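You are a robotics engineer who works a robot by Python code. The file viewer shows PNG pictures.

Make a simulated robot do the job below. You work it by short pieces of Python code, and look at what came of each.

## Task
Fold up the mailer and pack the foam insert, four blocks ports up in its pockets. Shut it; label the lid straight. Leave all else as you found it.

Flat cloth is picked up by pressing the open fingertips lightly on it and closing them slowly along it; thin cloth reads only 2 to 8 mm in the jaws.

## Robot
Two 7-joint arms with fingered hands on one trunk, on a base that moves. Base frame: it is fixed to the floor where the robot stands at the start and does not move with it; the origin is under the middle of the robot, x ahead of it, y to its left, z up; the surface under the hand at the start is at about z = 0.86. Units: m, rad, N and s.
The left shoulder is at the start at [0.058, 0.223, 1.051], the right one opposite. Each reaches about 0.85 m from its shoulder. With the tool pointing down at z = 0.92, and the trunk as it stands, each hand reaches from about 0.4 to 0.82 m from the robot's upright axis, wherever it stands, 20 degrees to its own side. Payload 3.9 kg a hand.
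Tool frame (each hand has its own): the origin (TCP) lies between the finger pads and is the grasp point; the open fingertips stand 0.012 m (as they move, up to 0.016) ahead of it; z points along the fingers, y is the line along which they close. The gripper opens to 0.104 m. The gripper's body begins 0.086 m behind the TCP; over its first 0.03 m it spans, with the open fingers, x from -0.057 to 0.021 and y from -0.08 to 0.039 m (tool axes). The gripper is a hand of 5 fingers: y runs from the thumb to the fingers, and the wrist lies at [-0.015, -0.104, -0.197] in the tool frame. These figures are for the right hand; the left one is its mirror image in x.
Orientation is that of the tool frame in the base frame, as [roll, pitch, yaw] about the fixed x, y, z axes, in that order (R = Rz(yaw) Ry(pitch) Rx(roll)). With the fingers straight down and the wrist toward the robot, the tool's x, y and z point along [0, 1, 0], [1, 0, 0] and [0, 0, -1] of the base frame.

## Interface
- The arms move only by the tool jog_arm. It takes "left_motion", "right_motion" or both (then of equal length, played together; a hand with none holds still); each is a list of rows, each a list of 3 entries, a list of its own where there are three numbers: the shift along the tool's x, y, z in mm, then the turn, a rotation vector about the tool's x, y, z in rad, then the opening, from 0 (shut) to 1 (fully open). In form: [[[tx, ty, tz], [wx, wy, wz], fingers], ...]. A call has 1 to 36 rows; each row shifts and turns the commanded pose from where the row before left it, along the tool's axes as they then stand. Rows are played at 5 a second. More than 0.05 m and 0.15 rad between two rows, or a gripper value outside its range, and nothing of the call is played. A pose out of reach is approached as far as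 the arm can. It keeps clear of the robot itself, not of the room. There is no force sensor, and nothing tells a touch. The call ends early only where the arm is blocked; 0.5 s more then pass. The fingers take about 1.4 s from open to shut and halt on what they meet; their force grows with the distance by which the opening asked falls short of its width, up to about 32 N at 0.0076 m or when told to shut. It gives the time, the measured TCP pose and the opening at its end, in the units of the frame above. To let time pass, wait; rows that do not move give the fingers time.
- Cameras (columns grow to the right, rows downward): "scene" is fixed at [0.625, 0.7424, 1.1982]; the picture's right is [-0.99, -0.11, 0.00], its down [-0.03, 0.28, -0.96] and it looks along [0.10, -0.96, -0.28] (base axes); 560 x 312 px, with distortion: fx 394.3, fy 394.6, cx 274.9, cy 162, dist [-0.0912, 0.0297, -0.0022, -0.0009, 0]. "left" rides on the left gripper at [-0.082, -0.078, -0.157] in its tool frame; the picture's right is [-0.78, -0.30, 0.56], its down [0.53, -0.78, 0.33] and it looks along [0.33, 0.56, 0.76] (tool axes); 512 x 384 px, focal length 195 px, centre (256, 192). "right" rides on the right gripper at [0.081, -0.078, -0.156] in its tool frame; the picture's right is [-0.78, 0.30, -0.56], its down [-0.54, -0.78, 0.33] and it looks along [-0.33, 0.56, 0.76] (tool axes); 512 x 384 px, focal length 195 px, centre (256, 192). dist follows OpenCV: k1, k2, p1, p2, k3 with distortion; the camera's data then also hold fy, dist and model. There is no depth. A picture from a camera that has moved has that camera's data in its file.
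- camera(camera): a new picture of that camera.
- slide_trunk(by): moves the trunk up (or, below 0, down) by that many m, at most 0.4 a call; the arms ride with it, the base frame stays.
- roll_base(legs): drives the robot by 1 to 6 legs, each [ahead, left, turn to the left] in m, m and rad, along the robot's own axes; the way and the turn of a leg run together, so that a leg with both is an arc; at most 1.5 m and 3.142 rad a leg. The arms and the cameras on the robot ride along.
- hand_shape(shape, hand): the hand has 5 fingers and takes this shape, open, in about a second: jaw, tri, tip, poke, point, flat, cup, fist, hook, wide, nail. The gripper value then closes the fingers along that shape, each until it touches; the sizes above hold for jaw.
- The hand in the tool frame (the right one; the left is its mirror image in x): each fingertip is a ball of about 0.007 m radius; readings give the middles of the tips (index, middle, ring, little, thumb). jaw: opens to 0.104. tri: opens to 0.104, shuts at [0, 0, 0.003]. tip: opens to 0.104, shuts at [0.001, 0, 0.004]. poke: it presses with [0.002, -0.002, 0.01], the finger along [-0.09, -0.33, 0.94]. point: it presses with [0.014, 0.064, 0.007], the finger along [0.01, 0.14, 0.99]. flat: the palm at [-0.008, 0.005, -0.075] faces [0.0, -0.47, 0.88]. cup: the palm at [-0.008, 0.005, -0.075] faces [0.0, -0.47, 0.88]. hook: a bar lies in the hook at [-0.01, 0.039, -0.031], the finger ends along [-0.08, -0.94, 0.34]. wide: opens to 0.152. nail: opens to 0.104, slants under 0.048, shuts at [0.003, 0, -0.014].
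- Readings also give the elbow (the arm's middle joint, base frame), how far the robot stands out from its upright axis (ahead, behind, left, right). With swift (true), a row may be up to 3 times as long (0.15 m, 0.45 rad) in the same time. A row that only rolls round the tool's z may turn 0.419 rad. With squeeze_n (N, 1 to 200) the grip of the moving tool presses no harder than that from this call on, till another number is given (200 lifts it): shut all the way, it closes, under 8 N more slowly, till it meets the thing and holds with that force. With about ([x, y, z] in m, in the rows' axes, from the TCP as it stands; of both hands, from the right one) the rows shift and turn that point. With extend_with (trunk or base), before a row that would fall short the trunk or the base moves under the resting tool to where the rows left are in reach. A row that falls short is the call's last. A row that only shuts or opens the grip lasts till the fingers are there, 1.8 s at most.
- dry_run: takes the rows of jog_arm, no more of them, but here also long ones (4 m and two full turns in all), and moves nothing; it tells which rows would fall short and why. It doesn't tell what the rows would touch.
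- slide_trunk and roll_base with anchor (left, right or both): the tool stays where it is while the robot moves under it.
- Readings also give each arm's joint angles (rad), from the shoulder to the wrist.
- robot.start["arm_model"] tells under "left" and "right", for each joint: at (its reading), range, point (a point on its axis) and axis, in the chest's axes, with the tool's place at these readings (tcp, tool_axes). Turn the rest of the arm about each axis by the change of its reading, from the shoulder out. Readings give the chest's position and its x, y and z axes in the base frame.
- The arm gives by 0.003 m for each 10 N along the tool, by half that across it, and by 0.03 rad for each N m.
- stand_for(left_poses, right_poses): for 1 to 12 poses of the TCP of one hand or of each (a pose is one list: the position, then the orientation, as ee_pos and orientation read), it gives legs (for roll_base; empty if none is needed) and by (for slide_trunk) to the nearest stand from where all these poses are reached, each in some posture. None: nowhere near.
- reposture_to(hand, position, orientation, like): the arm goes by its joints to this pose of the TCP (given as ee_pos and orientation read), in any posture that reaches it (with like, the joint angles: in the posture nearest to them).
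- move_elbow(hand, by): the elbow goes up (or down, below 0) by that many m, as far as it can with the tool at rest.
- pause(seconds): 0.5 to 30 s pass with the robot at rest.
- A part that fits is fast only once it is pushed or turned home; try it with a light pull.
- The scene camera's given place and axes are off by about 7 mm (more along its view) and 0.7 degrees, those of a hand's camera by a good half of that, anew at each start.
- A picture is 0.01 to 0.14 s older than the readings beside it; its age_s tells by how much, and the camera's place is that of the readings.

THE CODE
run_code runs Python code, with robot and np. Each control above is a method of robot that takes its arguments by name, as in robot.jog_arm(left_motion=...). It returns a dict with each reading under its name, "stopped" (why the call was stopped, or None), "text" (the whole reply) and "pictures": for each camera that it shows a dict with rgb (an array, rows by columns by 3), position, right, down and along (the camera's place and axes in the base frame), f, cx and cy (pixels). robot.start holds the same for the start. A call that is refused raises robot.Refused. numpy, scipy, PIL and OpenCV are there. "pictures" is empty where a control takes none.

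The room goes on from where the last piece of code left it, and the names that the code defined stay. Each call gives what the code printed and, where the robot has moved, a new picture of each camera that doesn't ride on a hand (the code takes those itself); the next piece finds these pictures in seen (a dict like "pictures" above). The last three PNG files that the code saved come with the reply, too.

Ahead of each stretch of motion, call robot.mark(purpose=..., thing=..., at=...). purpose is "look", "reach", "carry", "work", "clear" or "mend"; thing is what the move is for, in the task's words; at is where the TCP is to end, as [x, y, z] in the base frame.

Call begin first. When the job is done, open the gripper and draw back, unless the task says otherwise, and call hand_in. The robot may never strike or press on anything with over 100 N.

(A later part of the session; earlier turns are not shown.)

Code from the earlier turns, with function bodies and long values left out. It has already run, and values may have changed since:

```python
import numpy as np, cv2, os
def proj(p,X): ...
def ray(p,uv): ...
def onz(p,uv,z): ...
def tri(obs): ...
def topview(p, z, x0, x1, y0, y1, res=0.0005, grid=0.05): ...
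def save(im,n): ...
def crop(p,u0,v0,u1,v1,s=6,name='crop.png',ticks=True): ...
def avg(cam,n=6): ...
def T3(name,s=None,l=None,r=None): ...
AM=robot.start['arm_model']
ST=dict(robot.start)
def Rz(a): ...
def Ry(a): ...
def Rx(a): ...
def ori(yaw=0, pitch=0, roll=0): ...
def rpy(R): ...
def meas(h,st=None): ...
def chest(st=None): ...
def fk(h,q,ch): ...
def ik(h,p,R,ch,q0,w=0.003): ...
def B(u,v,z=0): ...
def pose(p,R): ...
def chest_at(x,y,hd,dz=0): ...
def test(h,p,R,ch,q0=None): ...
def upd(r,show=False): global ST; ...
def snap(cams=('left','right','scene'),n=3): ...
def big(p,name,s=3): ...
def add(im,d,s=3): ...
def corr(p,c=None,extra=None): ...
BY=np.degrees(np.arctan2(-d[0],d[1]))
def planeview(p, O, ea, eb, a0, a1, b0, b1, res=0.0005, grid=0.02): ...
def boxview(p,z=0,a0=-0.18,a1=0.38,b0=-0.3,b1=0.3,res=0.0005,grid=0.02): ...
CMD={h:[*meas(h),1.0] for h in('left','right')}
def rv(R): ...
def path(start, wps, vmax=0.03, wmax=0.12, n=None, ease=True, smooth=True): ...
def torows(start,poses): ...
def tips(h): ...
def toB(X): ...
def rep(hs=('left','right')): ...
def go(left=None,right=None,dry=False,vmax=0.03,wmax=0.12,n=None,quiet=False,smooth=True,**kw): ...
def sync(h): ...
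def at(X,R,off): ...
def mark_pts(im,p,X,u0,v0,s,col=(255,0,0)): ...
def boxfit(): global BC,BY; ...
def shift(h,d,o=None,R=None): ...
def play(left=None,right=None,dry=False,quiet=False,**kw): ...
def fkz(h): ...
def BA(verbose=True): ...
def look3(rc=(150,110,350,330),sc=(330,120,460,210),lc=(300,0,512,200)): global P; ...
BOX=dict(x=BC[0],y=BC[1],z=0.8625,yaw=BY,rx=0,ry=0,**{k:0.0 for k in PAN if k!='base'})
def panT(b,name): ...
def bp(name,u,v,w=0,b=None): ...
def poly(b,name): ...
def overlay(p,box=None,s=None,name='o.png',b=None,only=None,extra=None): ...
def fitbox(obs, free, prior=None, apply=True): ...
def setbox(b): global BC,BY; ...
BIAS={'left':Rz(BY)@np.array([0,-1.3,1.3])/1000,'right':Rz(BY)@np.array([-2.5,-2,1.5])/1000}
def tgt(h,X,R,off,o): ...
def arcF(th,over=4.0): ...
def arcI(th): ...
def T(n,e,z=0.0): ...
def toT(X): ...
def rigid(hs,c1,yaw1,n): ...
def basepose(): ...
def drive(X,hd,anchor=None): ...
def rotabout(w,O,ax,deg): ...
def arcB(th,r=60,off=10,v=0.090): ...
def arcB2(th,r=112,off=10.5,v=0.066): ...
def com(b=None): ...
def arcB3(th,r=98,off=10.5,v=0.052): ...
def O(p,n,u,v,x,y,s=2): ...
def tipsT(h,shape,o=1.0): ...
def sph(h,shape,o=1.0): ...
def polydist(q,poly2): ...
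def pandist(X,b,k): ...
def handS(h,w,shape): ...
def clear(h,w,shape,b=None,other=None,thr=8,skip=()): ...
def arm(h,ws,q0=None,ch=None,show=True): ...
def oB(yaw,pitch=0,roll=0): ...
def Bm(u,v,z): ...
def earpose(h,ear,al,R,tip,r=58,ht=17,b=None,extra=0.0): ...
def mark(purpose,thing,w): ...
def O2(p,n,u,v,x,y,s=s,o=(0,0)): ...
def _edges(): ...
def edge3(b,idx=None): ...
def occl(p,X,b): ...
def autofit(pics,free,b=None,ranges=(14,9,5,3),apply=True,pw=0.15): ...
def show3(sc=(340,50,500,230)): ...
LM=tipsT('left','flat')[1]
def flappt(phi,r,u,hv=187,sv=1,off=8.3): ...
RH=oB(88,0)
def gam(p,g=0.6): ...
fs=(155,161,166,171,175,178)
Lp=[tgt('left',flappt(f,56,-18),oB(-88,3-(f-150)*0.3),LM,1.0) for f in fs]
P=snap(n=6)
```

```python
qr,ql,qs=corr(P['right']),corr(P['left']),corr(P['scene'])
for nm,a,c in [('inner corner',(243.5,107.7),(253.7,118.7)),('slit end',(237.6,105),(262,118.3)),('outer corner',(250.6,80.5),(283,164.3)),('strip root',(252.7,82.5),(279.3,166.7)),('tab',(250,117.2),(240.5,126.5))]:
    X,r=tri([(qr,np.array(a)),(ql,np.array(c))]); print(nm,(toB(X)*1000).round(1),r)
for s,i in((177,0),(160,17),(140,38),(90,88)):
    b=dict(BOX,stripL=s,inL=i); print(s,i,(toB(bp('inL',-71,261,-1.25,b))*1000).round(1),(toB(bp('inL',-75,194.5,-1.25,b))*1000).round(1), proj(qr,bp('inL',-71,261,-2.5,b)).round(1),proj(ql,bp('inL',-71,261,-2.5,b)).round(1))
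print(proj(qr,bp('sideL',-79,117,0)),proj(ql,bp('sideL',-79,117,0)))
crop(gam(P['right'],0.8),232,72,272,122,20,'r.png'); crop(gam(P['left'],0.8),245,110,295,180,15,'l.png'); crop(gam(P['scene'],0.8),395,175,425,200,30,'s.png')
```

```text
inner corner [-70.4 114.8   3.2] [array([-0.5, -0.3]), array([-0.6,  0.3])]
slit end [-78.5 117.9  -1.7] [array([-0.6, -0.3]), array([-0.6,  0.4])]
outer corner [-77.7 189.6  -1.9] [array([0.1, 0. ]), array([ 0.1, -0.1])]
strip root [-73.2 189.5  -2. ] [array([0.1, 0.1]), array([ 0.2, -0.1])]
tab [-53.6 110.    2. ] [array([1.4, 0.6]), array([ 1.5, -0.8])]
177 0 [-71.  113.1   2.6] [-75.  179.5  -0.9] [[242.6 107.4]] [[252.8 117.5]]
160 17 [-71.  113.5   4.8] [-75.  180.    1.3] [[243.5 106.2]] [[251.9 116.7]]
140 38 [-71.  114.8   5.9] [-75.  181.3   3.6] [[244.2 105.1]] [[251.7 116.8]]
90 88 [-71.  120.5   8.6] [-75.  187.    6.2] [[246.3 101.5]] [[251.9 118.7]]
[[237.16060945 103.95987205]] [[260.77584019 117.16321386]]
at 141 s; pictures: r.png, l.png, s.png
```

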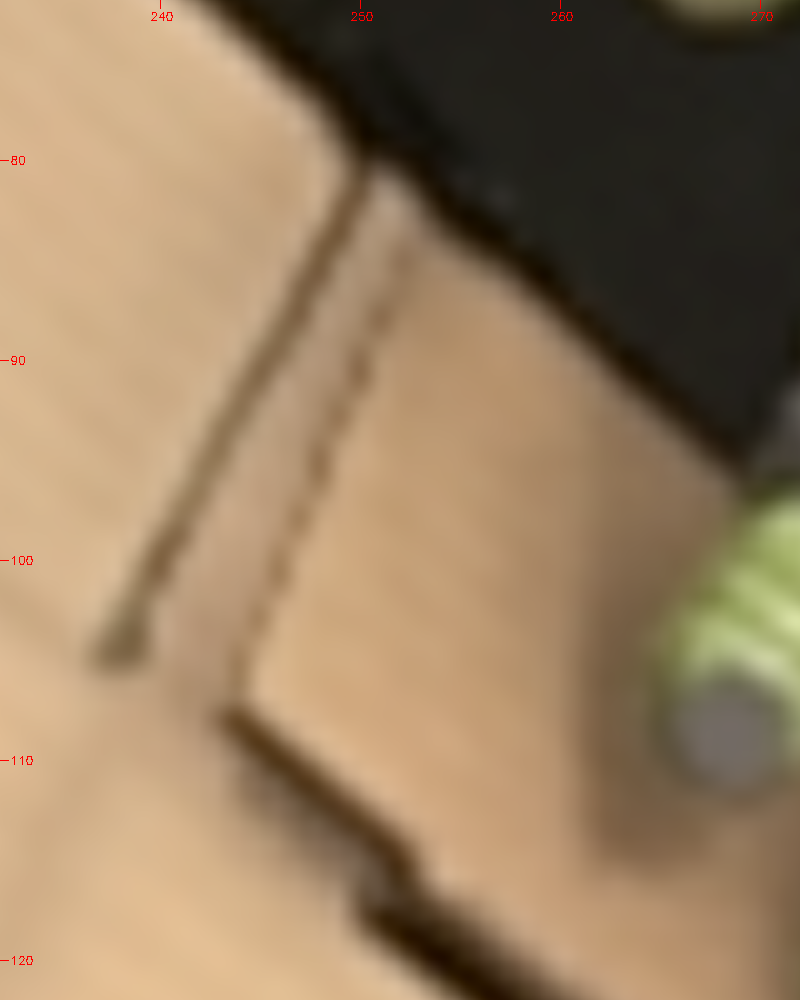

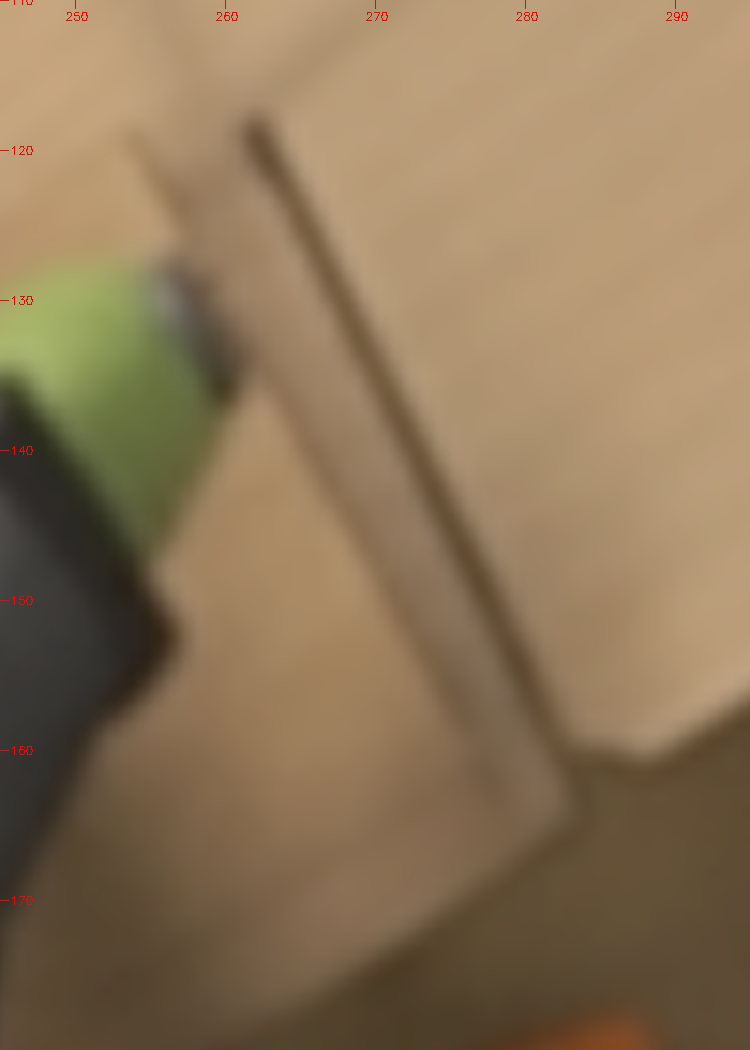

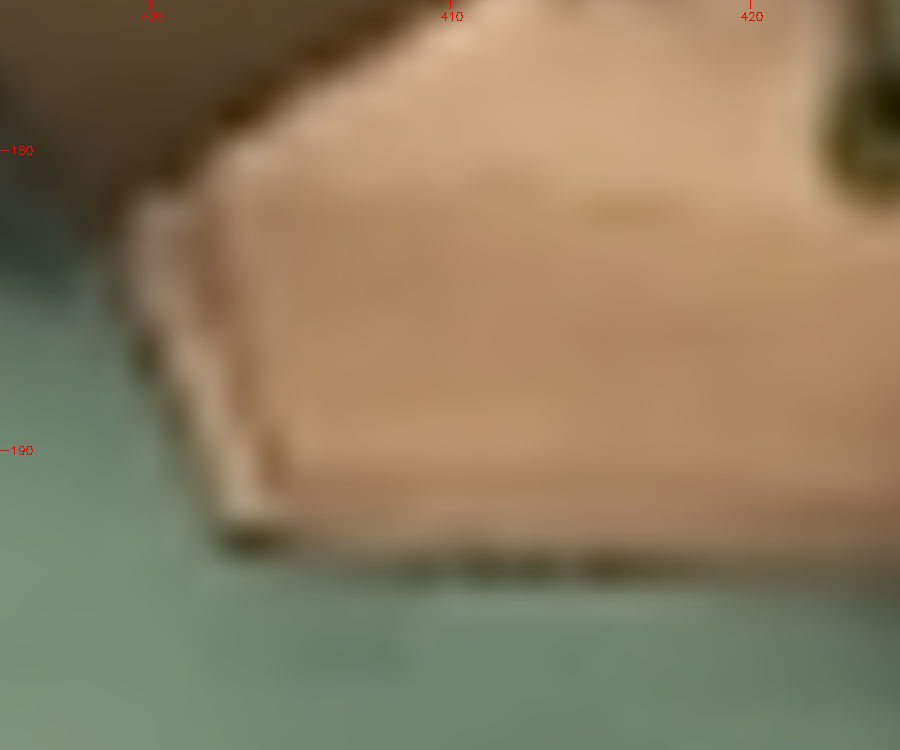

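```python
fs=(173,165,155,143,130,116,102,88,76,70)
Lp=[tgt('left',flappt(f,56,-24),oB(-88,min(26,3-(f-150)*0.27)),LM,1.0) for f in fs]
mark('clear','mailer left inner wall',Lp[-1])
play(left=Lp); rep(['right'])
P=snap(n=6); BOX.update(stripL=85,inL=5)
autofit(list(P.values()),['x','y','yaw','stripL','inL','earBL','back'],pw=0.03,ranges=(20,14,9,5,3)); 
crop(gam(P['right'],0.8),220,30,400,190,6,'r.png'); overlay(P['right'],box=(220,30,400,190),s=6,name='l.png'); overlay(P['scene'],box=(340,100,500,220),name='s.png',s=7)
```

```text
left tcpB [-35.9 300.6 -13.2] err [ 1. -1. -0.] rot [ 0.1 -0.1  0.2] open 0.0962 | idx [-44.6 222.5  48.5] thumb [-76.1 266.5  53.1] | tool [-0.0116, 0.0963, -0.0239] [-0.0414, 0.0572, -0.0469] elb [0.0604, 0.2491, 1.0042]
right tcpB [ -5.5 -39.7  10.5] err [ 2.3 -2.1  6.3] rot [ 1.1 -0.6  0.1] open 0.096 | idx [-8.2 19.6  9.1] thumb [  -8.1 -100.2    8.3] | tool [0.0057, 0.0591, 0.0026] [-0.0004, -0.0606, 0.001] elb [0.1307, -0.6546, 1.2641]
{'x': 0.3254, 'y': -0.3793, 'yaw': -3.2, 'stripL': 119.7, 'inL': -28.0, 'earBL': 87.6, 'back': 52.7} n 568 med 0.38 centre n,e [ 0.4329 -0.2497]
at 146 s; pictures: scene, r.png, l.png, s.png
```

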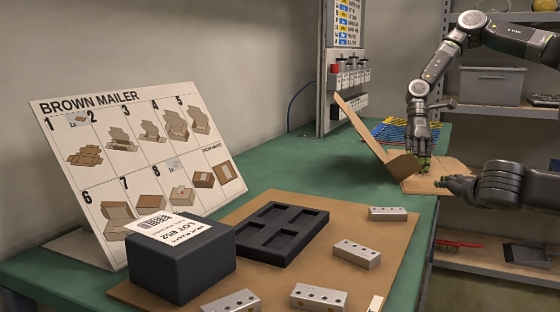

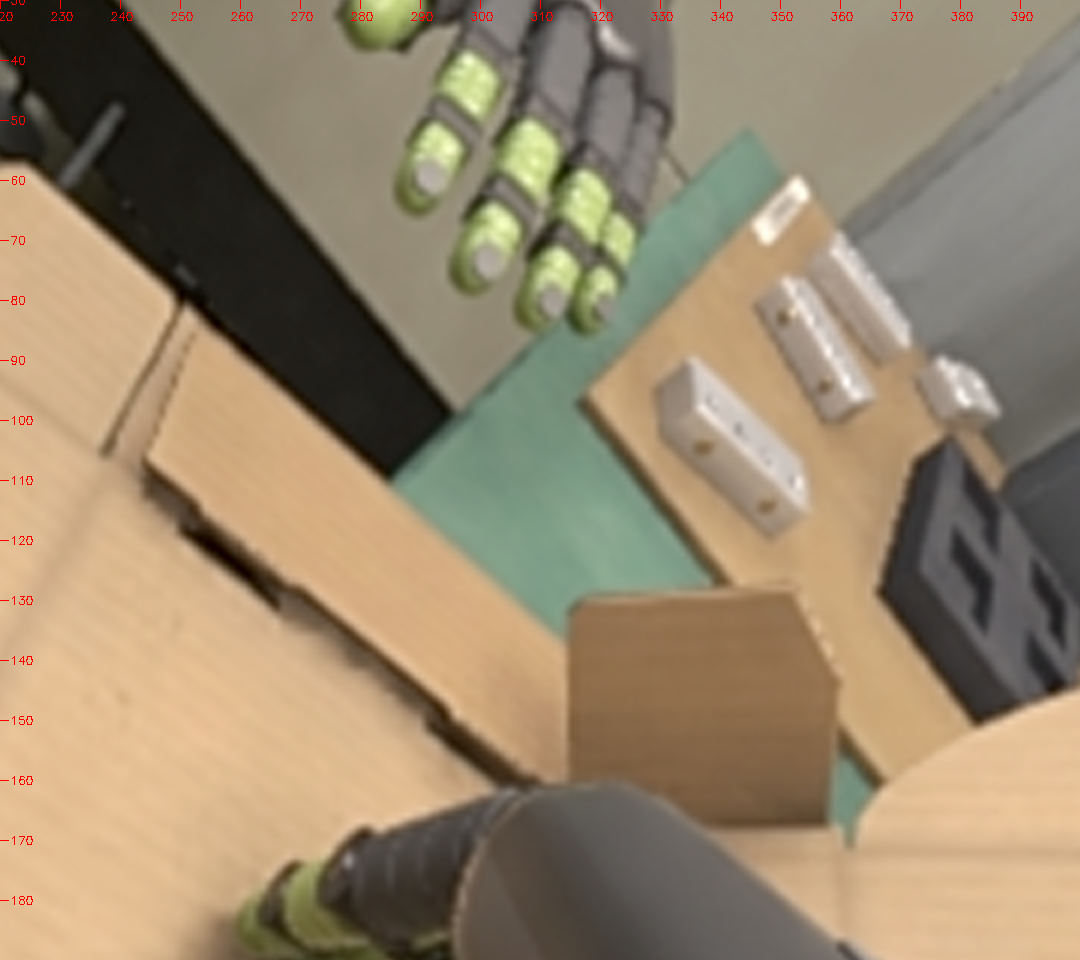

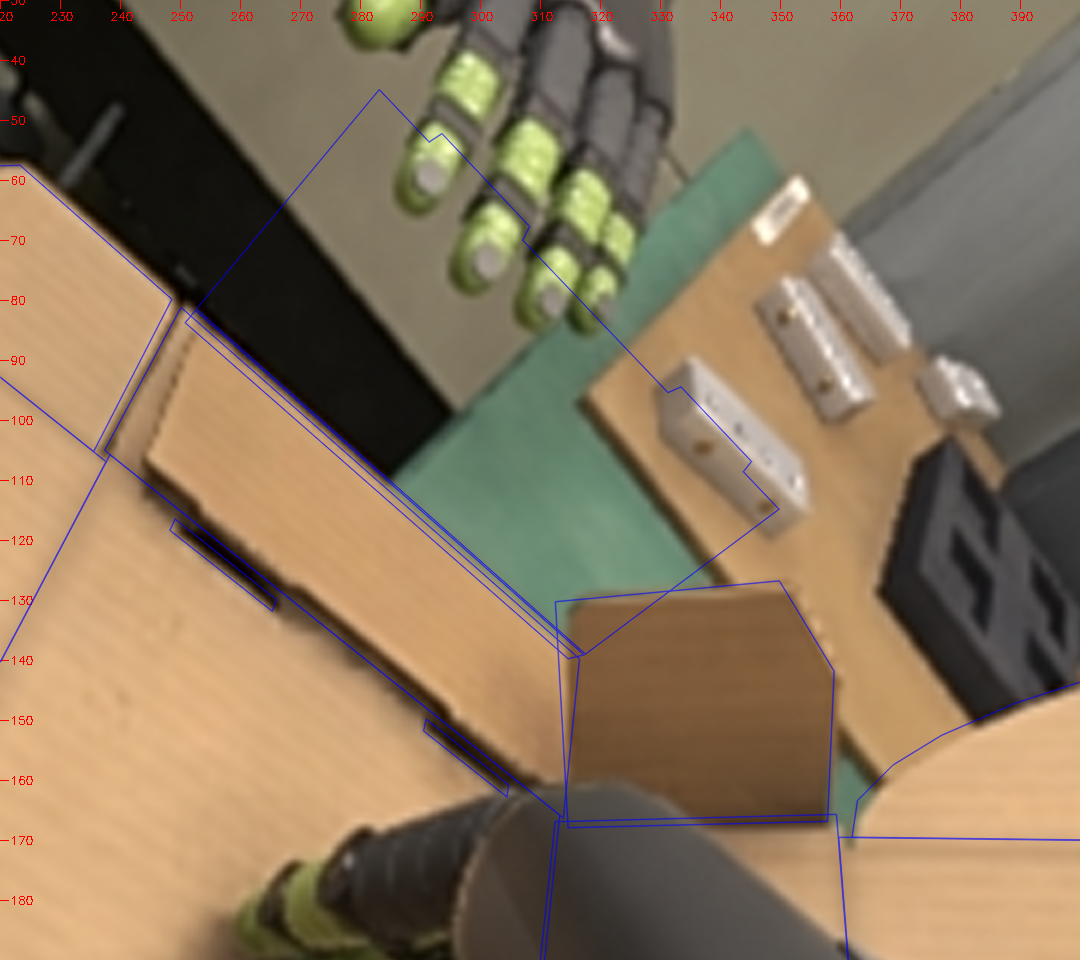

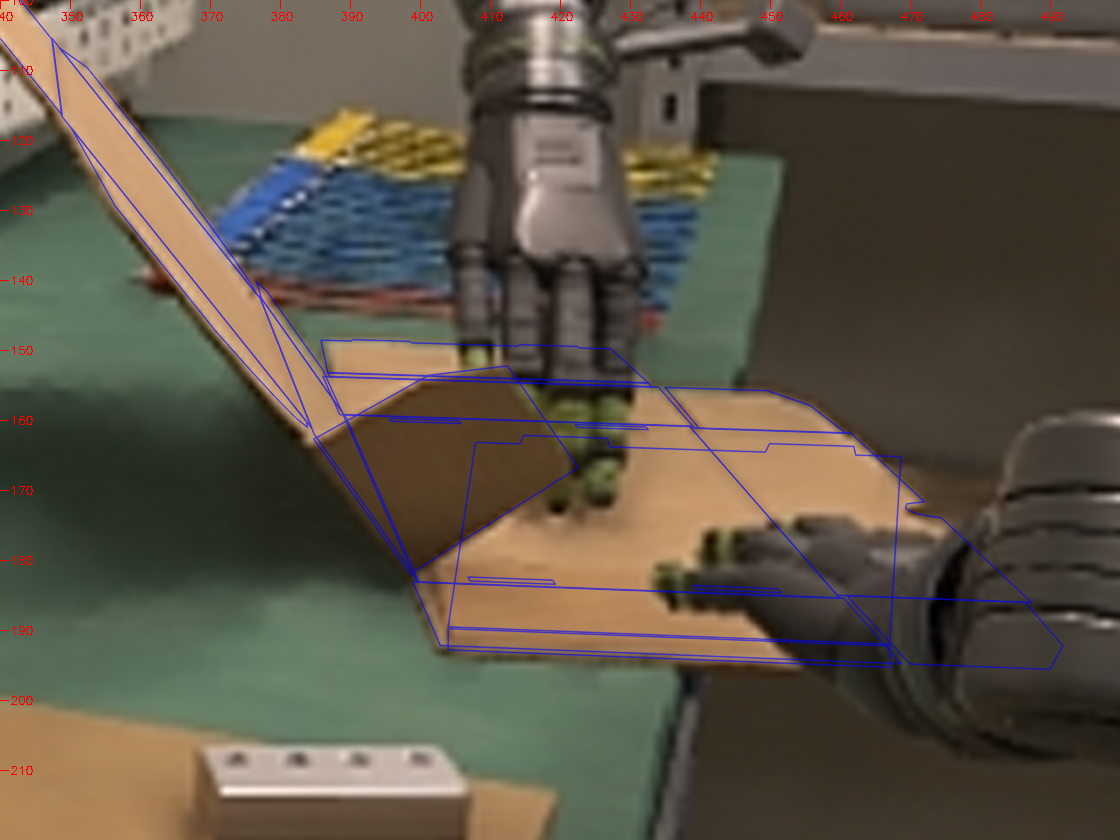

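```python
BOX.update(stripL=160,inL=15.5); autofit(list(P.values()),['x','y','yaw','back','lid','earBL'])
def pushpose(h,pan,uv,b,R,tip,keep=None,shape='flat',o=1.0,side=-1):
    Rp,t=panT(b,pan); X=bp(pan,uv[0],uv[1],-9.5 if side<0 else 7,b); off=tipsT(h,shape,o)[tip]
    w=tgt(h,X,R,off,o)
    for _ in range(120):
        Xs,rs,lab=handS(h,w,shape)
        if min((pandist(Xs,b,k)-rs*1000).min() for k in (keep or [pan]))>-0.3: break
        w=(w[0]+side*Rp[:,2]*0.0005,w[1],w[2])
    return w
print('base in box frame',(toB(np.r_[basepose()[:2],0])*1000).round(),np.degrees(basepose()[2])-BY)
HOLD2=tgt('right',Bm(11,-42,3),RH,[0,0,0],1.0)
for yaw in (-45,-60):
    FW=[]
    for f,pit in [(-8,42),(0,42),(20,40),(45,35),(70,28),(90,22),(115,14),(140,6),(158,0)]:
        b=dict(BOX,front=f); w=pushpose('left','front',(-76.5-57,45),b,oB(yaw,pit),1); FW.append(w)
        print(yaw,f,(toB(w[0]+BIAS['left']+tipsT('left','flat')@w[1].T)*1000).round()[[1,2,3]].tolist(),clear('left',w,'flat',b,('right',HOLD2,'jaw')),clear('right',HOLD2,'jaw',b,skip=('table','base','sideR')))
    _=arm('left',FW)
    go(left=[tgt('left',Bm(-150,230,30),oB(-70,35),LM,1.0),tgt('left',Bm(-175,120,-10),oB(yaw,42),LM,1.0)]+FW,dry=True)
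```

```text
{'x': 0.3255, 'y': -0.3785, 'yaw': -3.3, 'back': 52.3, 'lid': -2.4, 'earBL': 87.7} n 578 med 0.35 centre n,e [ 0.4327 -0.2489]
base in box frame [-388.  127. -862.] -16.055595314487775
-45 -8 [[-132.0, 45.0, -17.0], [-123.0, 67.0, -20.0], [-124.0, 99.0, -27.0]] ['front:mid -0'] []
-45 0 [[-133.0, 45.0, -9.0], [-124.0, 67.0, -12.0], [-126.0, 99.0, -19.0]] ['front:midT -0'] []
-45 20 [[-133.0, 45.0, 10.0], [-124.0, 67.0, 7.0], [-126.0, 99.0, 1.0]] ['front:ringT -0'] []
-45 45 [[-127.0, 45.0, 29.0], [-118.0, 68.0, 28.0], [-120.0, 100.0, 24.0]] ['front:ringT 0'] []
-45 70 [[-112.0, 45.0, 47.0], [-103.0, 68.0, 46.0], [-105.0, 100.0, 46.0]] ['front:ringT 0'] []
-45 90 [[-94.0, 45.0, 56.0], [-85.0, 68.0, 57.0], [-87.0, 100.0, 58.0]] ['front:ringT 0'] []
-45 115 [[-67.0, 45.0, 57.0], [-58.0, 67.0, 59.0], [-60.0, 100.0, 64.0]] ['front:ringT 0'] []
-45 140 [[-40.0, 45.0, 44.0], [-31.0, 67.0, 48.0], [-32.0, 99.0, 56.0]] ['front:ringT 0'] []
-45 158 [[-27.0, 45.0, 28.0], [-17.0, 67.0, 32.0], [-18.0, 98.0, 43.0]] ['front:midT -0'] ['front:th 6']
left [-0.66  0.38 -0.66  2.07  1.19  0.27 -1.3 ] err 0.1 0.1 elbB [-461.  494.   71.] wrB [-322.  242.  -25.]
left [-0.69  0.37 -0.64  2.1   1.19  0.25 -1.33] err 0.0 0.0 elbB [-469.  492.   74.] wrB [-324.  242.  -18.]
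left [-0.71  0.39 -0.66  2.2   1.63  0.26 -1.78] err 0.1 0.1 elbB [-470.  499.   80.] wrB [-324.  242.   10.]
left [-0.57  0.54 -0.83  2.35  2.1   0.54 -2.16] err 0.1 0.0 elbB [-416.  527.   71.] wrB [-316.  242.   54.]
left [-0.42  0.58 -0.93  2.49  2.4   0.82 -2.4 ] err 3.2 0.6 elbB [-375.  527.   58.] wrB [-299.  237.  100.]
left [-0.26  0.57 -1.    2.49  2.49  0.99 -2.41] err 25.1 4.0 elbB [-337.  512.   42.] wrB [-283.  222.  109.]
left [-0.09  0.37 -0.89  2.49  2.84  1.36 -2.69] err 42.9 3.3 elbB [-307.  442.    7.] wrB [-232.  185.  150.]
left [-0.08  0.09 -0.75  2.49  2.84  1.67 -2.98] err 26.2 7.7 elbB [-328.  357.   -9.] wrB [-210.  162.  190.]
left [-0.03  0.07 -0.74  2.49  2.84  1.78 -2.98] err 16.7 9.1 elbB [-316.  348.  -10.] wrB [-203.  159.  199.]
left [-0.03  0.07 -0.74  2.49  2.84  1.78 -2.98] err 16.7 9.1 elbB [-316.  348.  -10.] wrB [-203.  159.  199.]
25 rows: ["left hand would fall short: row 14, 15, 16, 17, 18, 21, 22, 23 (row 14: the arm would meet the robot's body; short by 0.032 m and 0.0 rad; the last pose is in reach with the trunk moved by 0.05 m; with extend_with the robot looks for a place from which the rows are in reach)"]
-60 -8 [[-132.0, 45.0, -17.0], [-117.0, 64.0, -20.0], [-110.0, 95.0, -27.0]] ['front:midT 0', 'earFL:ringP 7'] []
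-60 0 [[-134.0, 45.0, -9.0], [-119.0, 64.0, -12.0], [-112.0, 95.0, -19.0]] ['front:midT -0'] []
-60 20 [[-134.0, 45.0, 8.0], [-119.0, 64.0, 6.0], [-113.0, 96.0, -0.0]] ['front:ringT 0'] []
-60 45 [[-130.0, 45.0, 25.0], [-116.0, 64.0, 24.0], [-110.0, 96.0, 20.0]] ['front:litT -0', 'earFL:lit 7'] []
-60 70 [[-122.0, 45.0, 43.0], [-107.0, 65.0, 43.0], [-101.0, 97.0, 42.0]] ['front:litT -0'] []
-60 90 [[-105.0, 45.0, 56.0], [-91.0, 64.0, 57.0], [-85.0, 97.0, 58.0]] ['front:litT -0'] []
-60 115 [[-74.0, 45.0, 60.0], [-59.0, 64.0, 63.0], [-53.0, 96.0, 68.0]] ['front:litT 0'] []
-60 140 [[-43.0, 45.0, 47.0], [-28.0, 64.0, 51.0], [-21.0, 95.0, 59.0]] ['front:ringT 0'] []
-60 158 [[-27.0, 45.0, 29.0], [-12.0, 64.0, 33.0], [-5.0, 94.0, 44.0]] ['front:ringT 0'] ['front:th 6']
left [-0.74  0.17 -0.24  2.09  1.62 -0.46 -1.78] err 0.0 0.0 elbB [-503.  443.   73.] wrB [-265.  285.  -26.]
left [-0.76  0.17 -0.25  2.12  1.59 -0.45 -1.75] err 0.0 0.0 elbB [-505.  446.   76.] wrB [-266.  285.  -18.]
left [-0.79  0.14 -0.22  2.22  1.36 -0.49 -1.53] err 0.0 0.0 elbB [-517.  439.   83.] wrB [-267.  285.    9.]
left [-0.83  0.02 -0.16  2.36  1.04 -0.68 -1.27] err 0.0 0.0 elbB [-539.  404.   90.] wrB [-263.  284.   50.]
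left [-0.8  -0.08 -0.13  2.49  0.78 -0.9  -1.06] err 5.3 1.1 elbB [-539.  372.   83.] wrB [-250.  281.   93.]
left [-0.65 -0.04 -0.11  2.49  0.71 -1.05 -0.88] err 26.3 4.9 elbB [-499.  373.   50.] wrB [-216.  280.  106.]
left [-0.27 -0.   -0.13  2.49  0.55 -1.5  -0.53] err 32.3 5.9 elbB [-389.  356.   -1.] wrB [-150.  260.  159.]
left [-0.07  0.01 -0.21  2.49  0.39 -1.76 -0.37] err 14.2 2.9 elbB [-326.  340.  -10.] wrB [-130.  238.  197.]
left [-0.02  0.02 -0.25  2.49  0.32 -1.84 -0.34] err 0.0 0.0 elbB [-310.  337.  -10.] wrB [-128.  229.  206.]
left [-0.02  0.02 -0.25  2.49  0.32 -1.84 -0.34] err 0.0 0.0 elbB [-310.  337.  -10.] wrB [-128.  229.  206.]
24 rows: ['left hand would fall short: row 18, 19, 20, 21, 22 (row 18: joint 4 at its end (1 is at the shoulder); short by 0.01 m and 0.035 rad; another posture of the arm reaches the last pose; with extend_with the robot looks for a place from which the rows are in reach)']
at 148 s; pictures: scene
```

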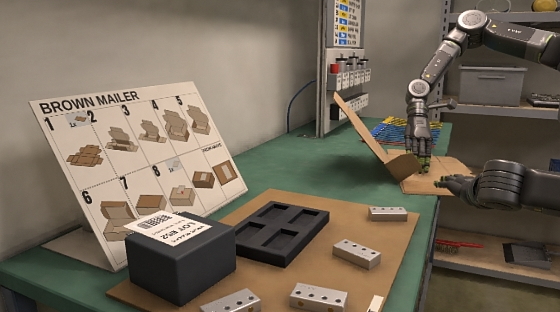

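```python
def chest_at(X,hd,dz=0):
    b=basepose(); Q=Rz(hd-np.degrees(b[2])); cp,cR=chest(); return np.r_[X[0],X[1],0]+Q@(cp-np.r_[b[:2],0])+[0,0,dz],Q@cR
def feas(h,ws,ch,seeds=None):
    best=None; rg=np.array(AM[h]['range'])
    for q0 in seeds or [np.array(ST[h+'_joint angles']),np.array(AM[h]['at']),np.array([0.3,0.6,-0.6,1.8,1.2,-1.2,-0.5 if h=='left' else 0.5])]:
        o=arm(h,ws,q0,ch,show=False); e=max(x[1] for x in o)*1000; mg=min(np.minimum(x[0]-rg[:,0],rg[:,1]-x[0]).min() for x in o)
        if best is None or (round(e,0),-mg)<best[0]: best=((round(e,0),-mg),o)
    return best
def frontpath(yaw,v=45):
    return [pushpose('left','front',(-76.5-57,v),dict(BOX,front=f),oB(yaw,pit),1) for f,pit in [(-8,42),(0,42),(20,40),(45,35),(70,28),(90,22),(115,14),(140,6),(158,0)]]
other=[tgt('left',Bm(35,110,75),oB(-90,10),LM,1),tgt('left',Bm(-30,145,55),oB(-80,-15),LM,1),tgt('left',Bm(-30,65,45),oB(-110,-15),LM,1),tgt('left',Bm(0,115,45),oB(-90,0),[0,0,0],1)]
for u,v,hd in [(-490,0,0),(-520,0,0),(-520,-40,5),(-550,0,0)]:
    ch=chest_at(Bm(u,v,0),BY+hd)
    print((u,v,hd),'front',[feas('left',frontpath(y),ch)[0] for y in(-35,-45)],'other',feas('left',other,ch)[0],'hold',feas('right',[HOLD2],ch)[0])
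```

```text
(-490, 0, 0) front [(np.float64(0.0), np.float64(-0.05417247422149396)), (np.float64(0.0), np.float64(-0.11614371913675026))] other (np.float64(0.0), np.float64(-0.15268730628898197)) hold (np.float64(0.0), np.float64(-0.7788650921491347))
(-520, 0, 0) front [(np.float64(0.0), np.float64(-0.13094080876251235)), (np.float64(0.0), np.float64(-0.19856651069327436))] other (np.float64(0.0), np.float64(-0.16438753731701117)) hold (np.float64(0.0), np.float64(-0.7491989709107902))
(-520, -40, 5) front [(np.float64(0.0), np.float64(-0.18159813877262332)), (np.float64(0.0), np.float64(-0.269114973183624))] other (np.float64(0.0), np.float64(-0.14755208754406257)) hold (np.float64(0.0), np.float64(-0.8004324542286818))
(-550, 0, 0) front [(np.float64(0.0), np.float64(-0.21385095810635635)), (np.float64(0.0), np.float64(-0.28693041398789587))] other (np.float64(0.0), np.float64(-0.18251005752350058)) hold (np.float64(0.0), np.float64(-0.6699244966635141))
at 148 s; pictures: none, as the robot has not moved
```

```python
W=tgt('right',Bm(11,-42,26),RH,[0,0,0],1.0)
Lw=[tgt('left',Bm(-120,225,45),oB(-70,32),LM,1.0)]
mark('reach','mailer front wall',Lw[-1])
go(right=[(CMD['right'][0]+[0,0,0.012],RH,1.0),W],left=Lw,n=6)
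drive(Bm(-530,-20,0),BY+3,anchor='both'); rep()
print(ST['left_joint angles'],ST['right_joint angles'],ST['chest position'])
P=snap(); autofit(list(P.values()),['x','y','yaw','back','lid','earBL']); show3(sc=(320,70,520,230))
```

```text
left tcpB [-156.5  295.8  -28. ] err [-0.3  0.  -0.5] rot [-0.1 -0.2 -0.1] open 0.0962 | idx [-144.2  227.1   43.5] thumb [-187.6  259.7   42.1] | tool [-0.0116, 0.0963, -0.0239] [-0.0414, 0.0572, -0.0469] elb [-0.1356, 0.2038, 1.0188]
right tcpB [  9.9 -40.8  27.3] err [-0.4 -1.9  1.1] rot [-0.4 -0.   0.2] open 0.1017 | idx [ 7.1 18.5 24.3] thumb [   7.1 -100.3   25.8] | tool [0.0057, 0.0591, 0.0026] [0.0, -0.0596, 0.0019] elb [0.1249, -0.6562, 1.259]
base n,e,hd [-0.0724 -0.4099] 0.5 []
left tcpB [-158.   302.   -28.4] err [0. 0. 0.] rot [0. 0. 0.] open 0.0962 | idx [-144.4  233.4   42.9] thumb [-188.3  265.4   41.8] | tool [-0.0116, 0.0963, -0.0239] [-0.0414, 0.0572, -0.0469] elb [-0.1582, 0.1014, 0.9628]
right tcpB [ 10.4 -33.1  26.9] err [0. 0. 0.] rot [0. 0. 0.] open 0.1017 | idx [ 7.2 26.1 24.1] thumb [  7.9 -92.8  26.8] | tool [0.0057, 0.0591, 0.0026] [-0.0001, -0.0597, 0.0003] elb [0.1255, -0.6754, 1.2342]
[0.073, 0.848, -0.031, 1.543, 2.039, -1.293, -1.464] [1.829, 0.312, -2.332, 1.229, -0.34, 0.677, 1.862] [-0.2265, -0.3642, 1.1785]
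{'x': 0.3266, 'y': -0.3776, 'yaw': -3.2, 'back': 52.7, 'lid': -3.1, 'earBL': 88.7} n 612 med 0.32 centre n,e [ 0.4335 -0.2476]
at 155 s; pictures: scene, r.png, l.png, s.png
```

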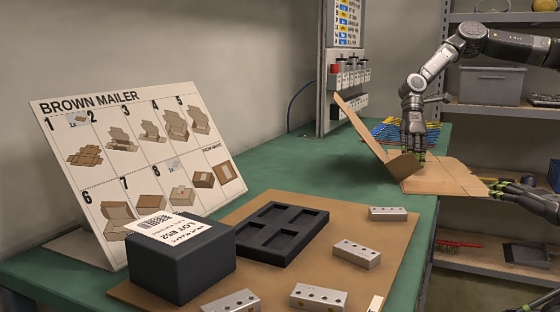

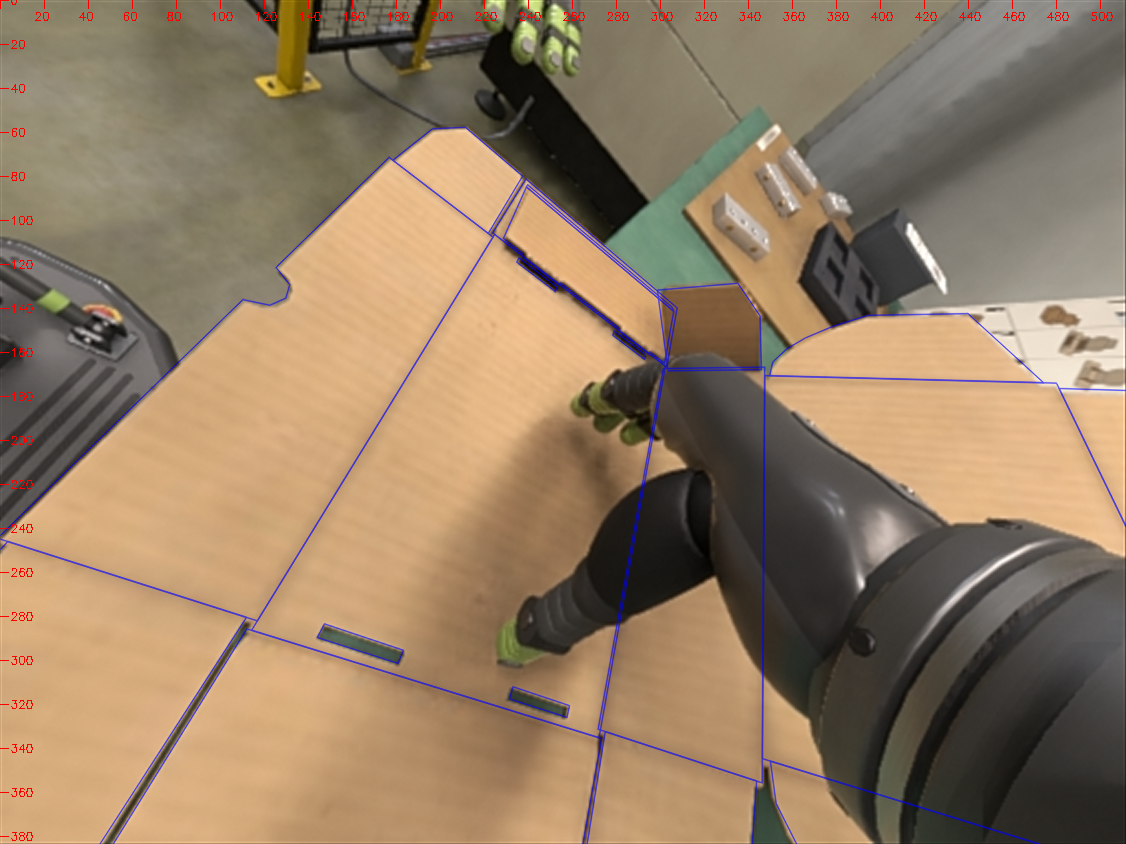

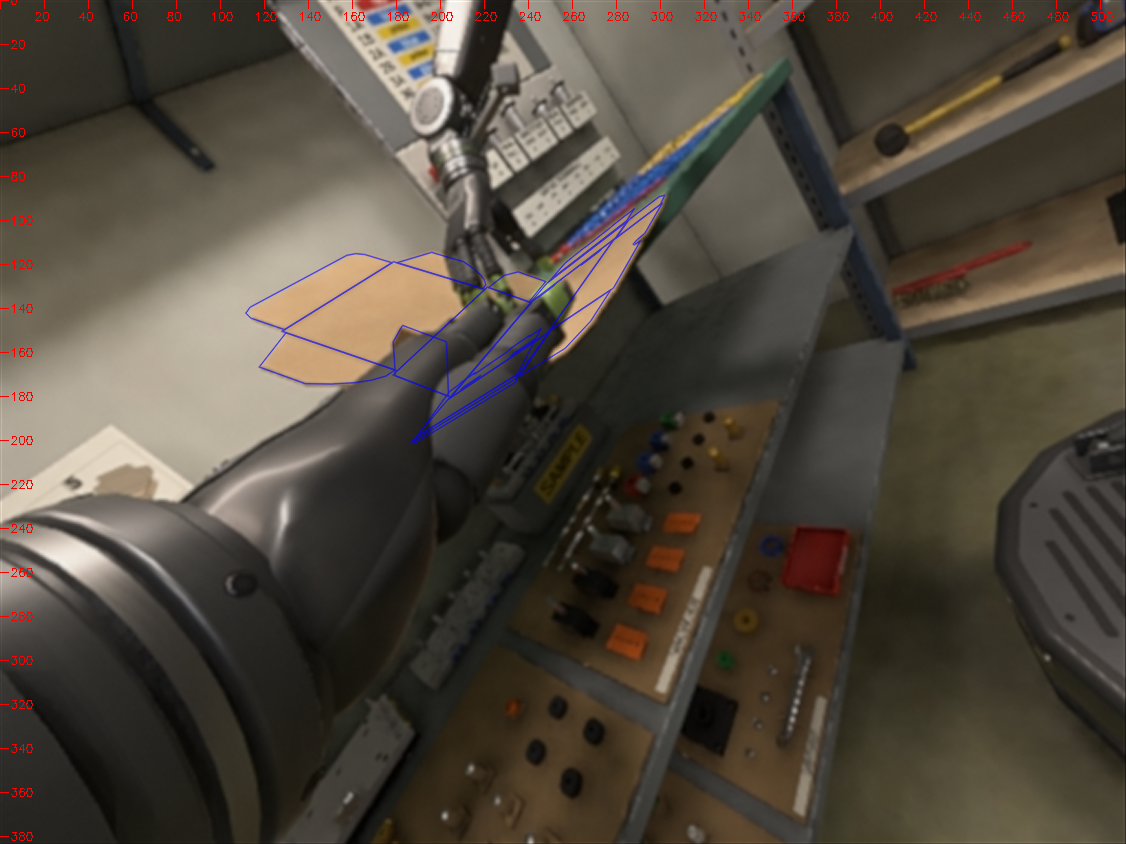

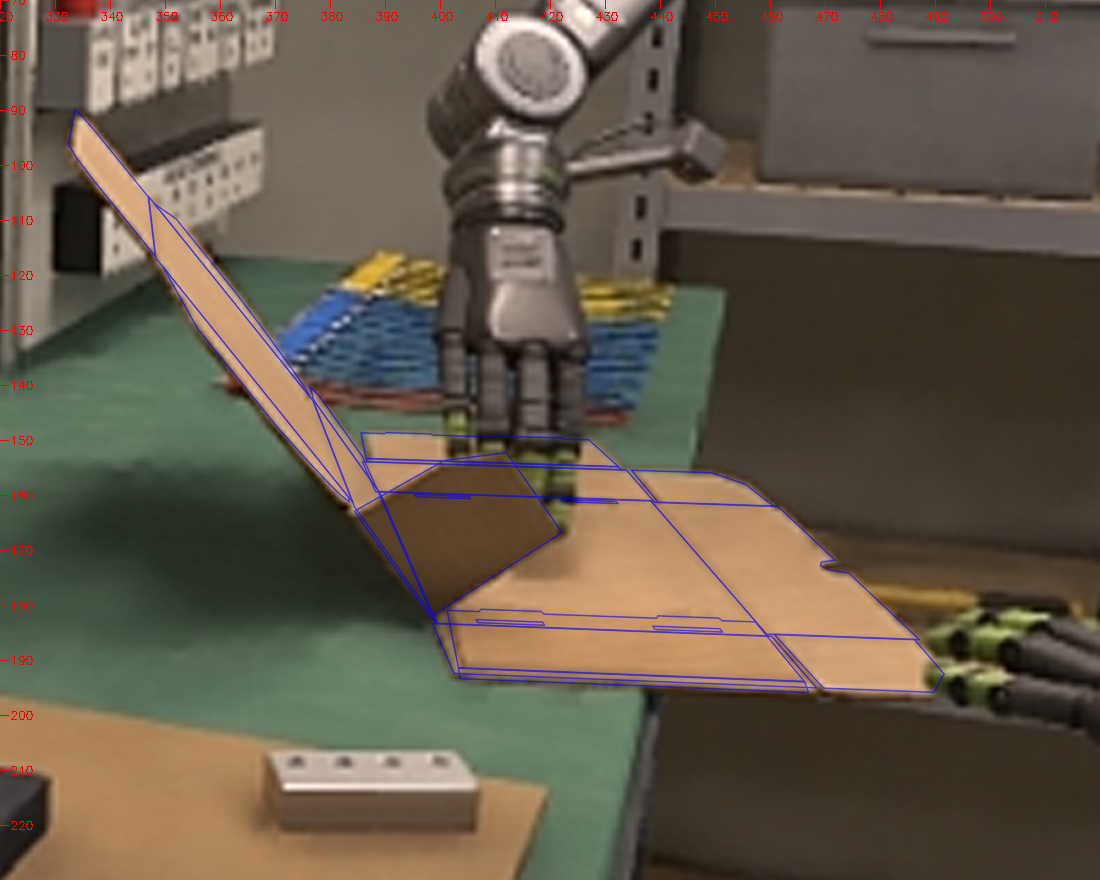

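```python
HOLD2=tgt('right',Bm(11,-40,2.5),RH,[0,0,0],1.0)
def fpose(f,pit,yaw=-28,v=42,r=57): return pushpose('left','front',(-76.5-r,v),dict(BOX,front=f),oB(yaw,pit),1)
La=[tgt('left',Bm(-178,150,15),oB(-48,38),LM,1.0),tgt('left',Bm(-172,70,-18),oB(-32,42),LM,1.0),fpose(-9,42)]
ps=path(CMD['left'],La)
print([clear('left',w,'flat') for w in ps])
FW=[fpose(f,42-f*0.15) for f in(-3,2,6,11,17,24,31,38,45)]
allp=ps+FW+[fpose(f,p) for f,p in[(70,28),(90,22),(115,14),(140,6),(158,0)]]
play(left=allp,dry=True)
```

```text
[[], [], [], [], [], [], [], [], [], [], [], [], []]
27 rows: ['every row is in reach']
at 155 s; pictures: scene
```

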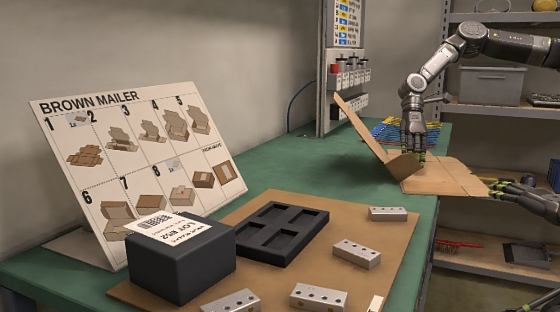

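```python
mark('reach','mailer front wall',ps[-1])
play(left=ps,right=path(CMD['right'],[HOLD2],n=6))
mark('work','mailer front wall',FW[-1])
play(left=FW); rep(['right'])
P=snap(); BOX.update(front=40); autofit(list(P.values()),['x','y','yaw','front','ry']); show3(sc=(320,70,520,230))
```

```text
left tcpB [-196.9   62.2 -102.8] err [-2.6 -0.4  1.4] rot [ 0.2 -0.4 -0. ] open 0.0962 | idx [-153.9   25.6  -20.4] thumb [-207.1   20.2  -29.9] | tool [-0.0116, 0.0963, -0.0239] [-0.0414, 0.0572, -0.0469] elb [-0.3212, -0.096, 0.8849]
right tcpB [ 11.2 -40.1  11.9] err [ 0.2 -0.1  9.4] rot [ 1.4 -0.5  0.1] open 0.0919 | idx [ 8.4 19.3 10.8] thumb [  8.9 -96.9   9.4] | tool [0.0057, 0.0591, 0.0026] [-0.0005, -0.0569, 0.001] elb [0.1255, -0.6896, 1.2107]
left tcpB [-199.2   65.6  -45.8] err [-4.9 -1.6 -1.6] rot [0.1 0.3 0. ] open 0.0962 | idx [-147.    24.8   28.9] thumb [-200.9   19.7   25.4] | tool [-0.0116, 0.0963, -0.0239] [-0.0414, 0.0572, -0.0469] elb [-0.3242, -0.1361, 0.8791]
right tcpB [ 11.8 -37.5  14.4] err [ 0.8  2.5 11.9] rot [ 1.1 -0.6  0. ] open 0.0923 | idx [ 9.2 21.8 12.9] thumb [  8.1 -94.8  12.8] | tool [0.0057, 0.0591, 0.0026] [0.0008, -0.0574, 0.0005] elb [0.1242, -0.6876, 1.2121]
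{'x': 0.3276, 'y': -0.3785, 'yaw': -3.8, 'front': 32.7, 'ry': 3.3} n 572 med 0.49 centre n,e [ 0.4347 -0.2482]
at 161 s; pictures: scene, r.png, l.png, s.png
```

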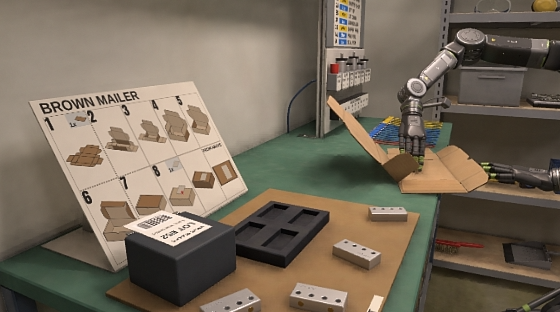

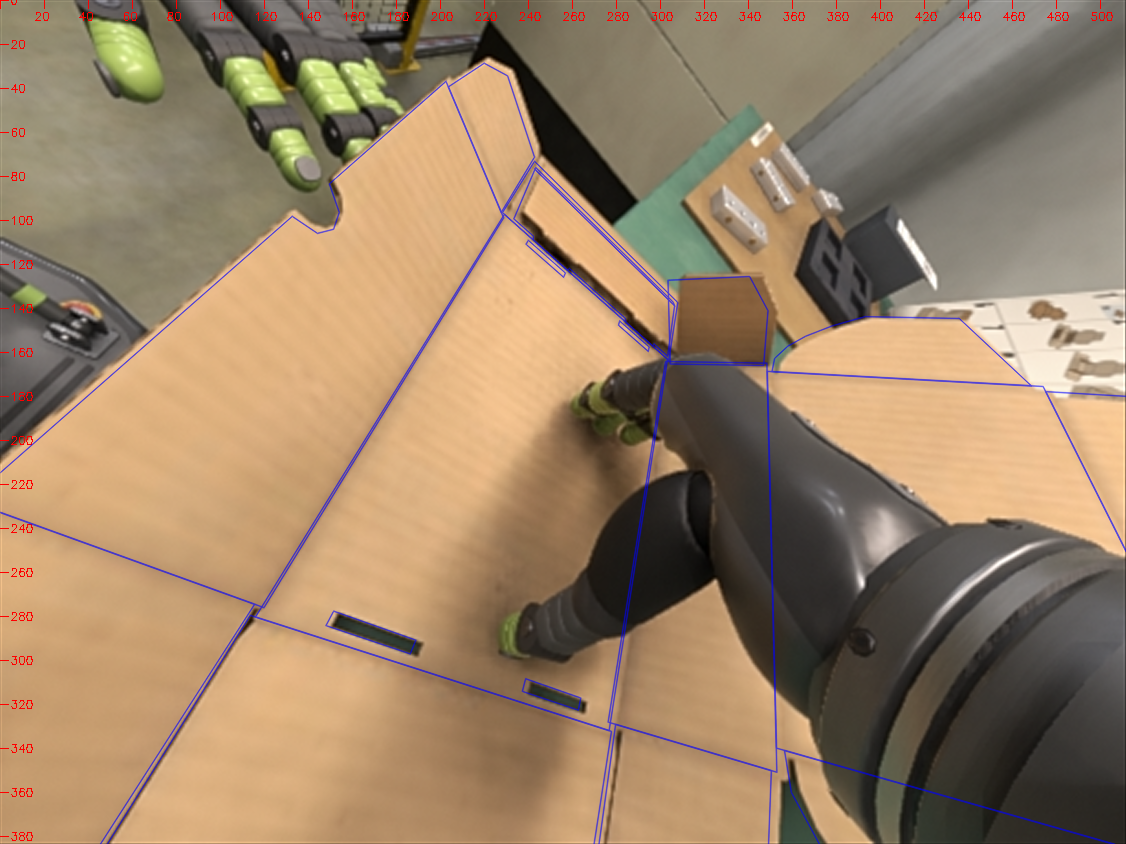

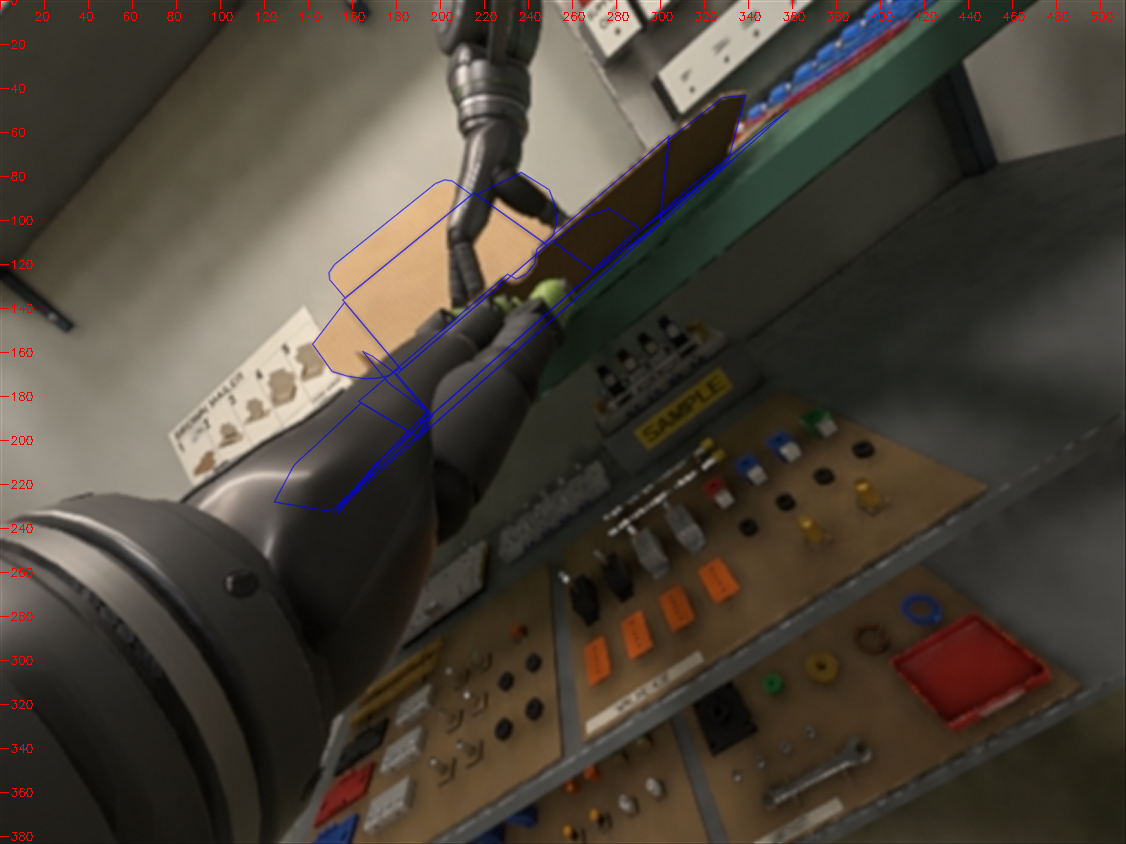

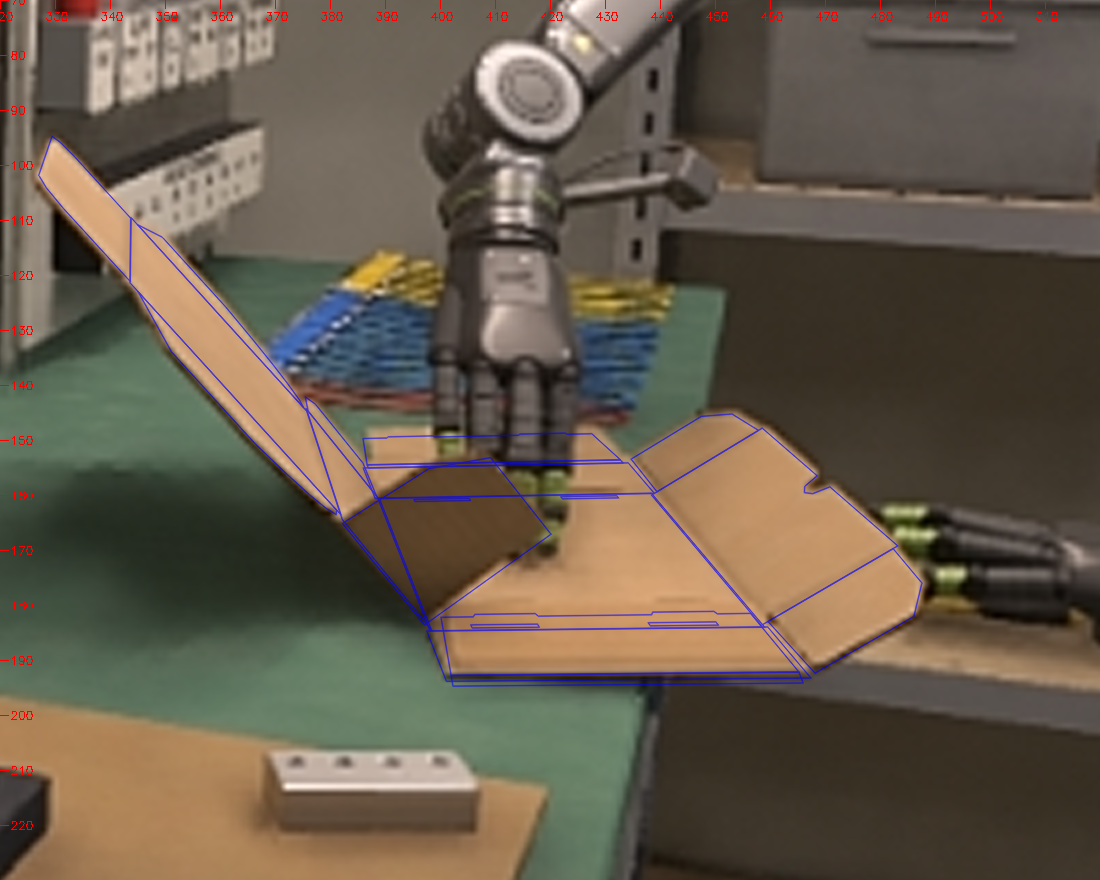

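```python
BIAS['left']=Rz(BY)@np.array([-0.0026,-0.0004,0.001])
BOX.update(ry=0)
FW=[fpose(f,np.interp(f,[45,70,90,115],[35,28,22,14]),r=56) for f in(51,58,66,74,82,90,98,105)]
mark('work','mailer front wall',FW[-1])
play(left=FW); rep(['right'])
P=snap(); BOX.update(front=98); autofit(list(P.values()),['x','y','yaw','front','ry'],ranges=(20,14,9,5,3)); show3(sc=(320,70,520,230))
```

```text
left tcpB [-161.2   74.1    6.3] err [-3.2 -3.   2.1] rot [-0.  -0.6 -0.5] open 0.0962 | idx [-92.6  23.4  58.3] thumb [-145.7   18.2   68.2] | tool [-0.0116, 0.0963, -0.0239] [-0.0414, 0.0572, -0.0469] elb [-0.1903, -0.1175, 0.8515]
right tcpB [ 11.3 -37.4  10.1] err [1.  1.6 7.6] rot [ 1.2 -0.7 -0.6] open 0.0923 | idx [ 8.7 22.   8.8] thumb [  6.9 -93.3   6.8] | tool [0.0057, 0.0591, 0.0026] [0.0016, -0.0561, 0.002] elb [0.1232, -0.6887, 1.2107]
{'x': 0.3286, 'y': -0.3764, 'yaw': -4.2, 'front': 103.5, 'ry': 0.4} n 561 med 0.38 centre n,e [ 0.435  -0.2459]
at 164 s; pictures: scene, r.png, l.png, s.png
```

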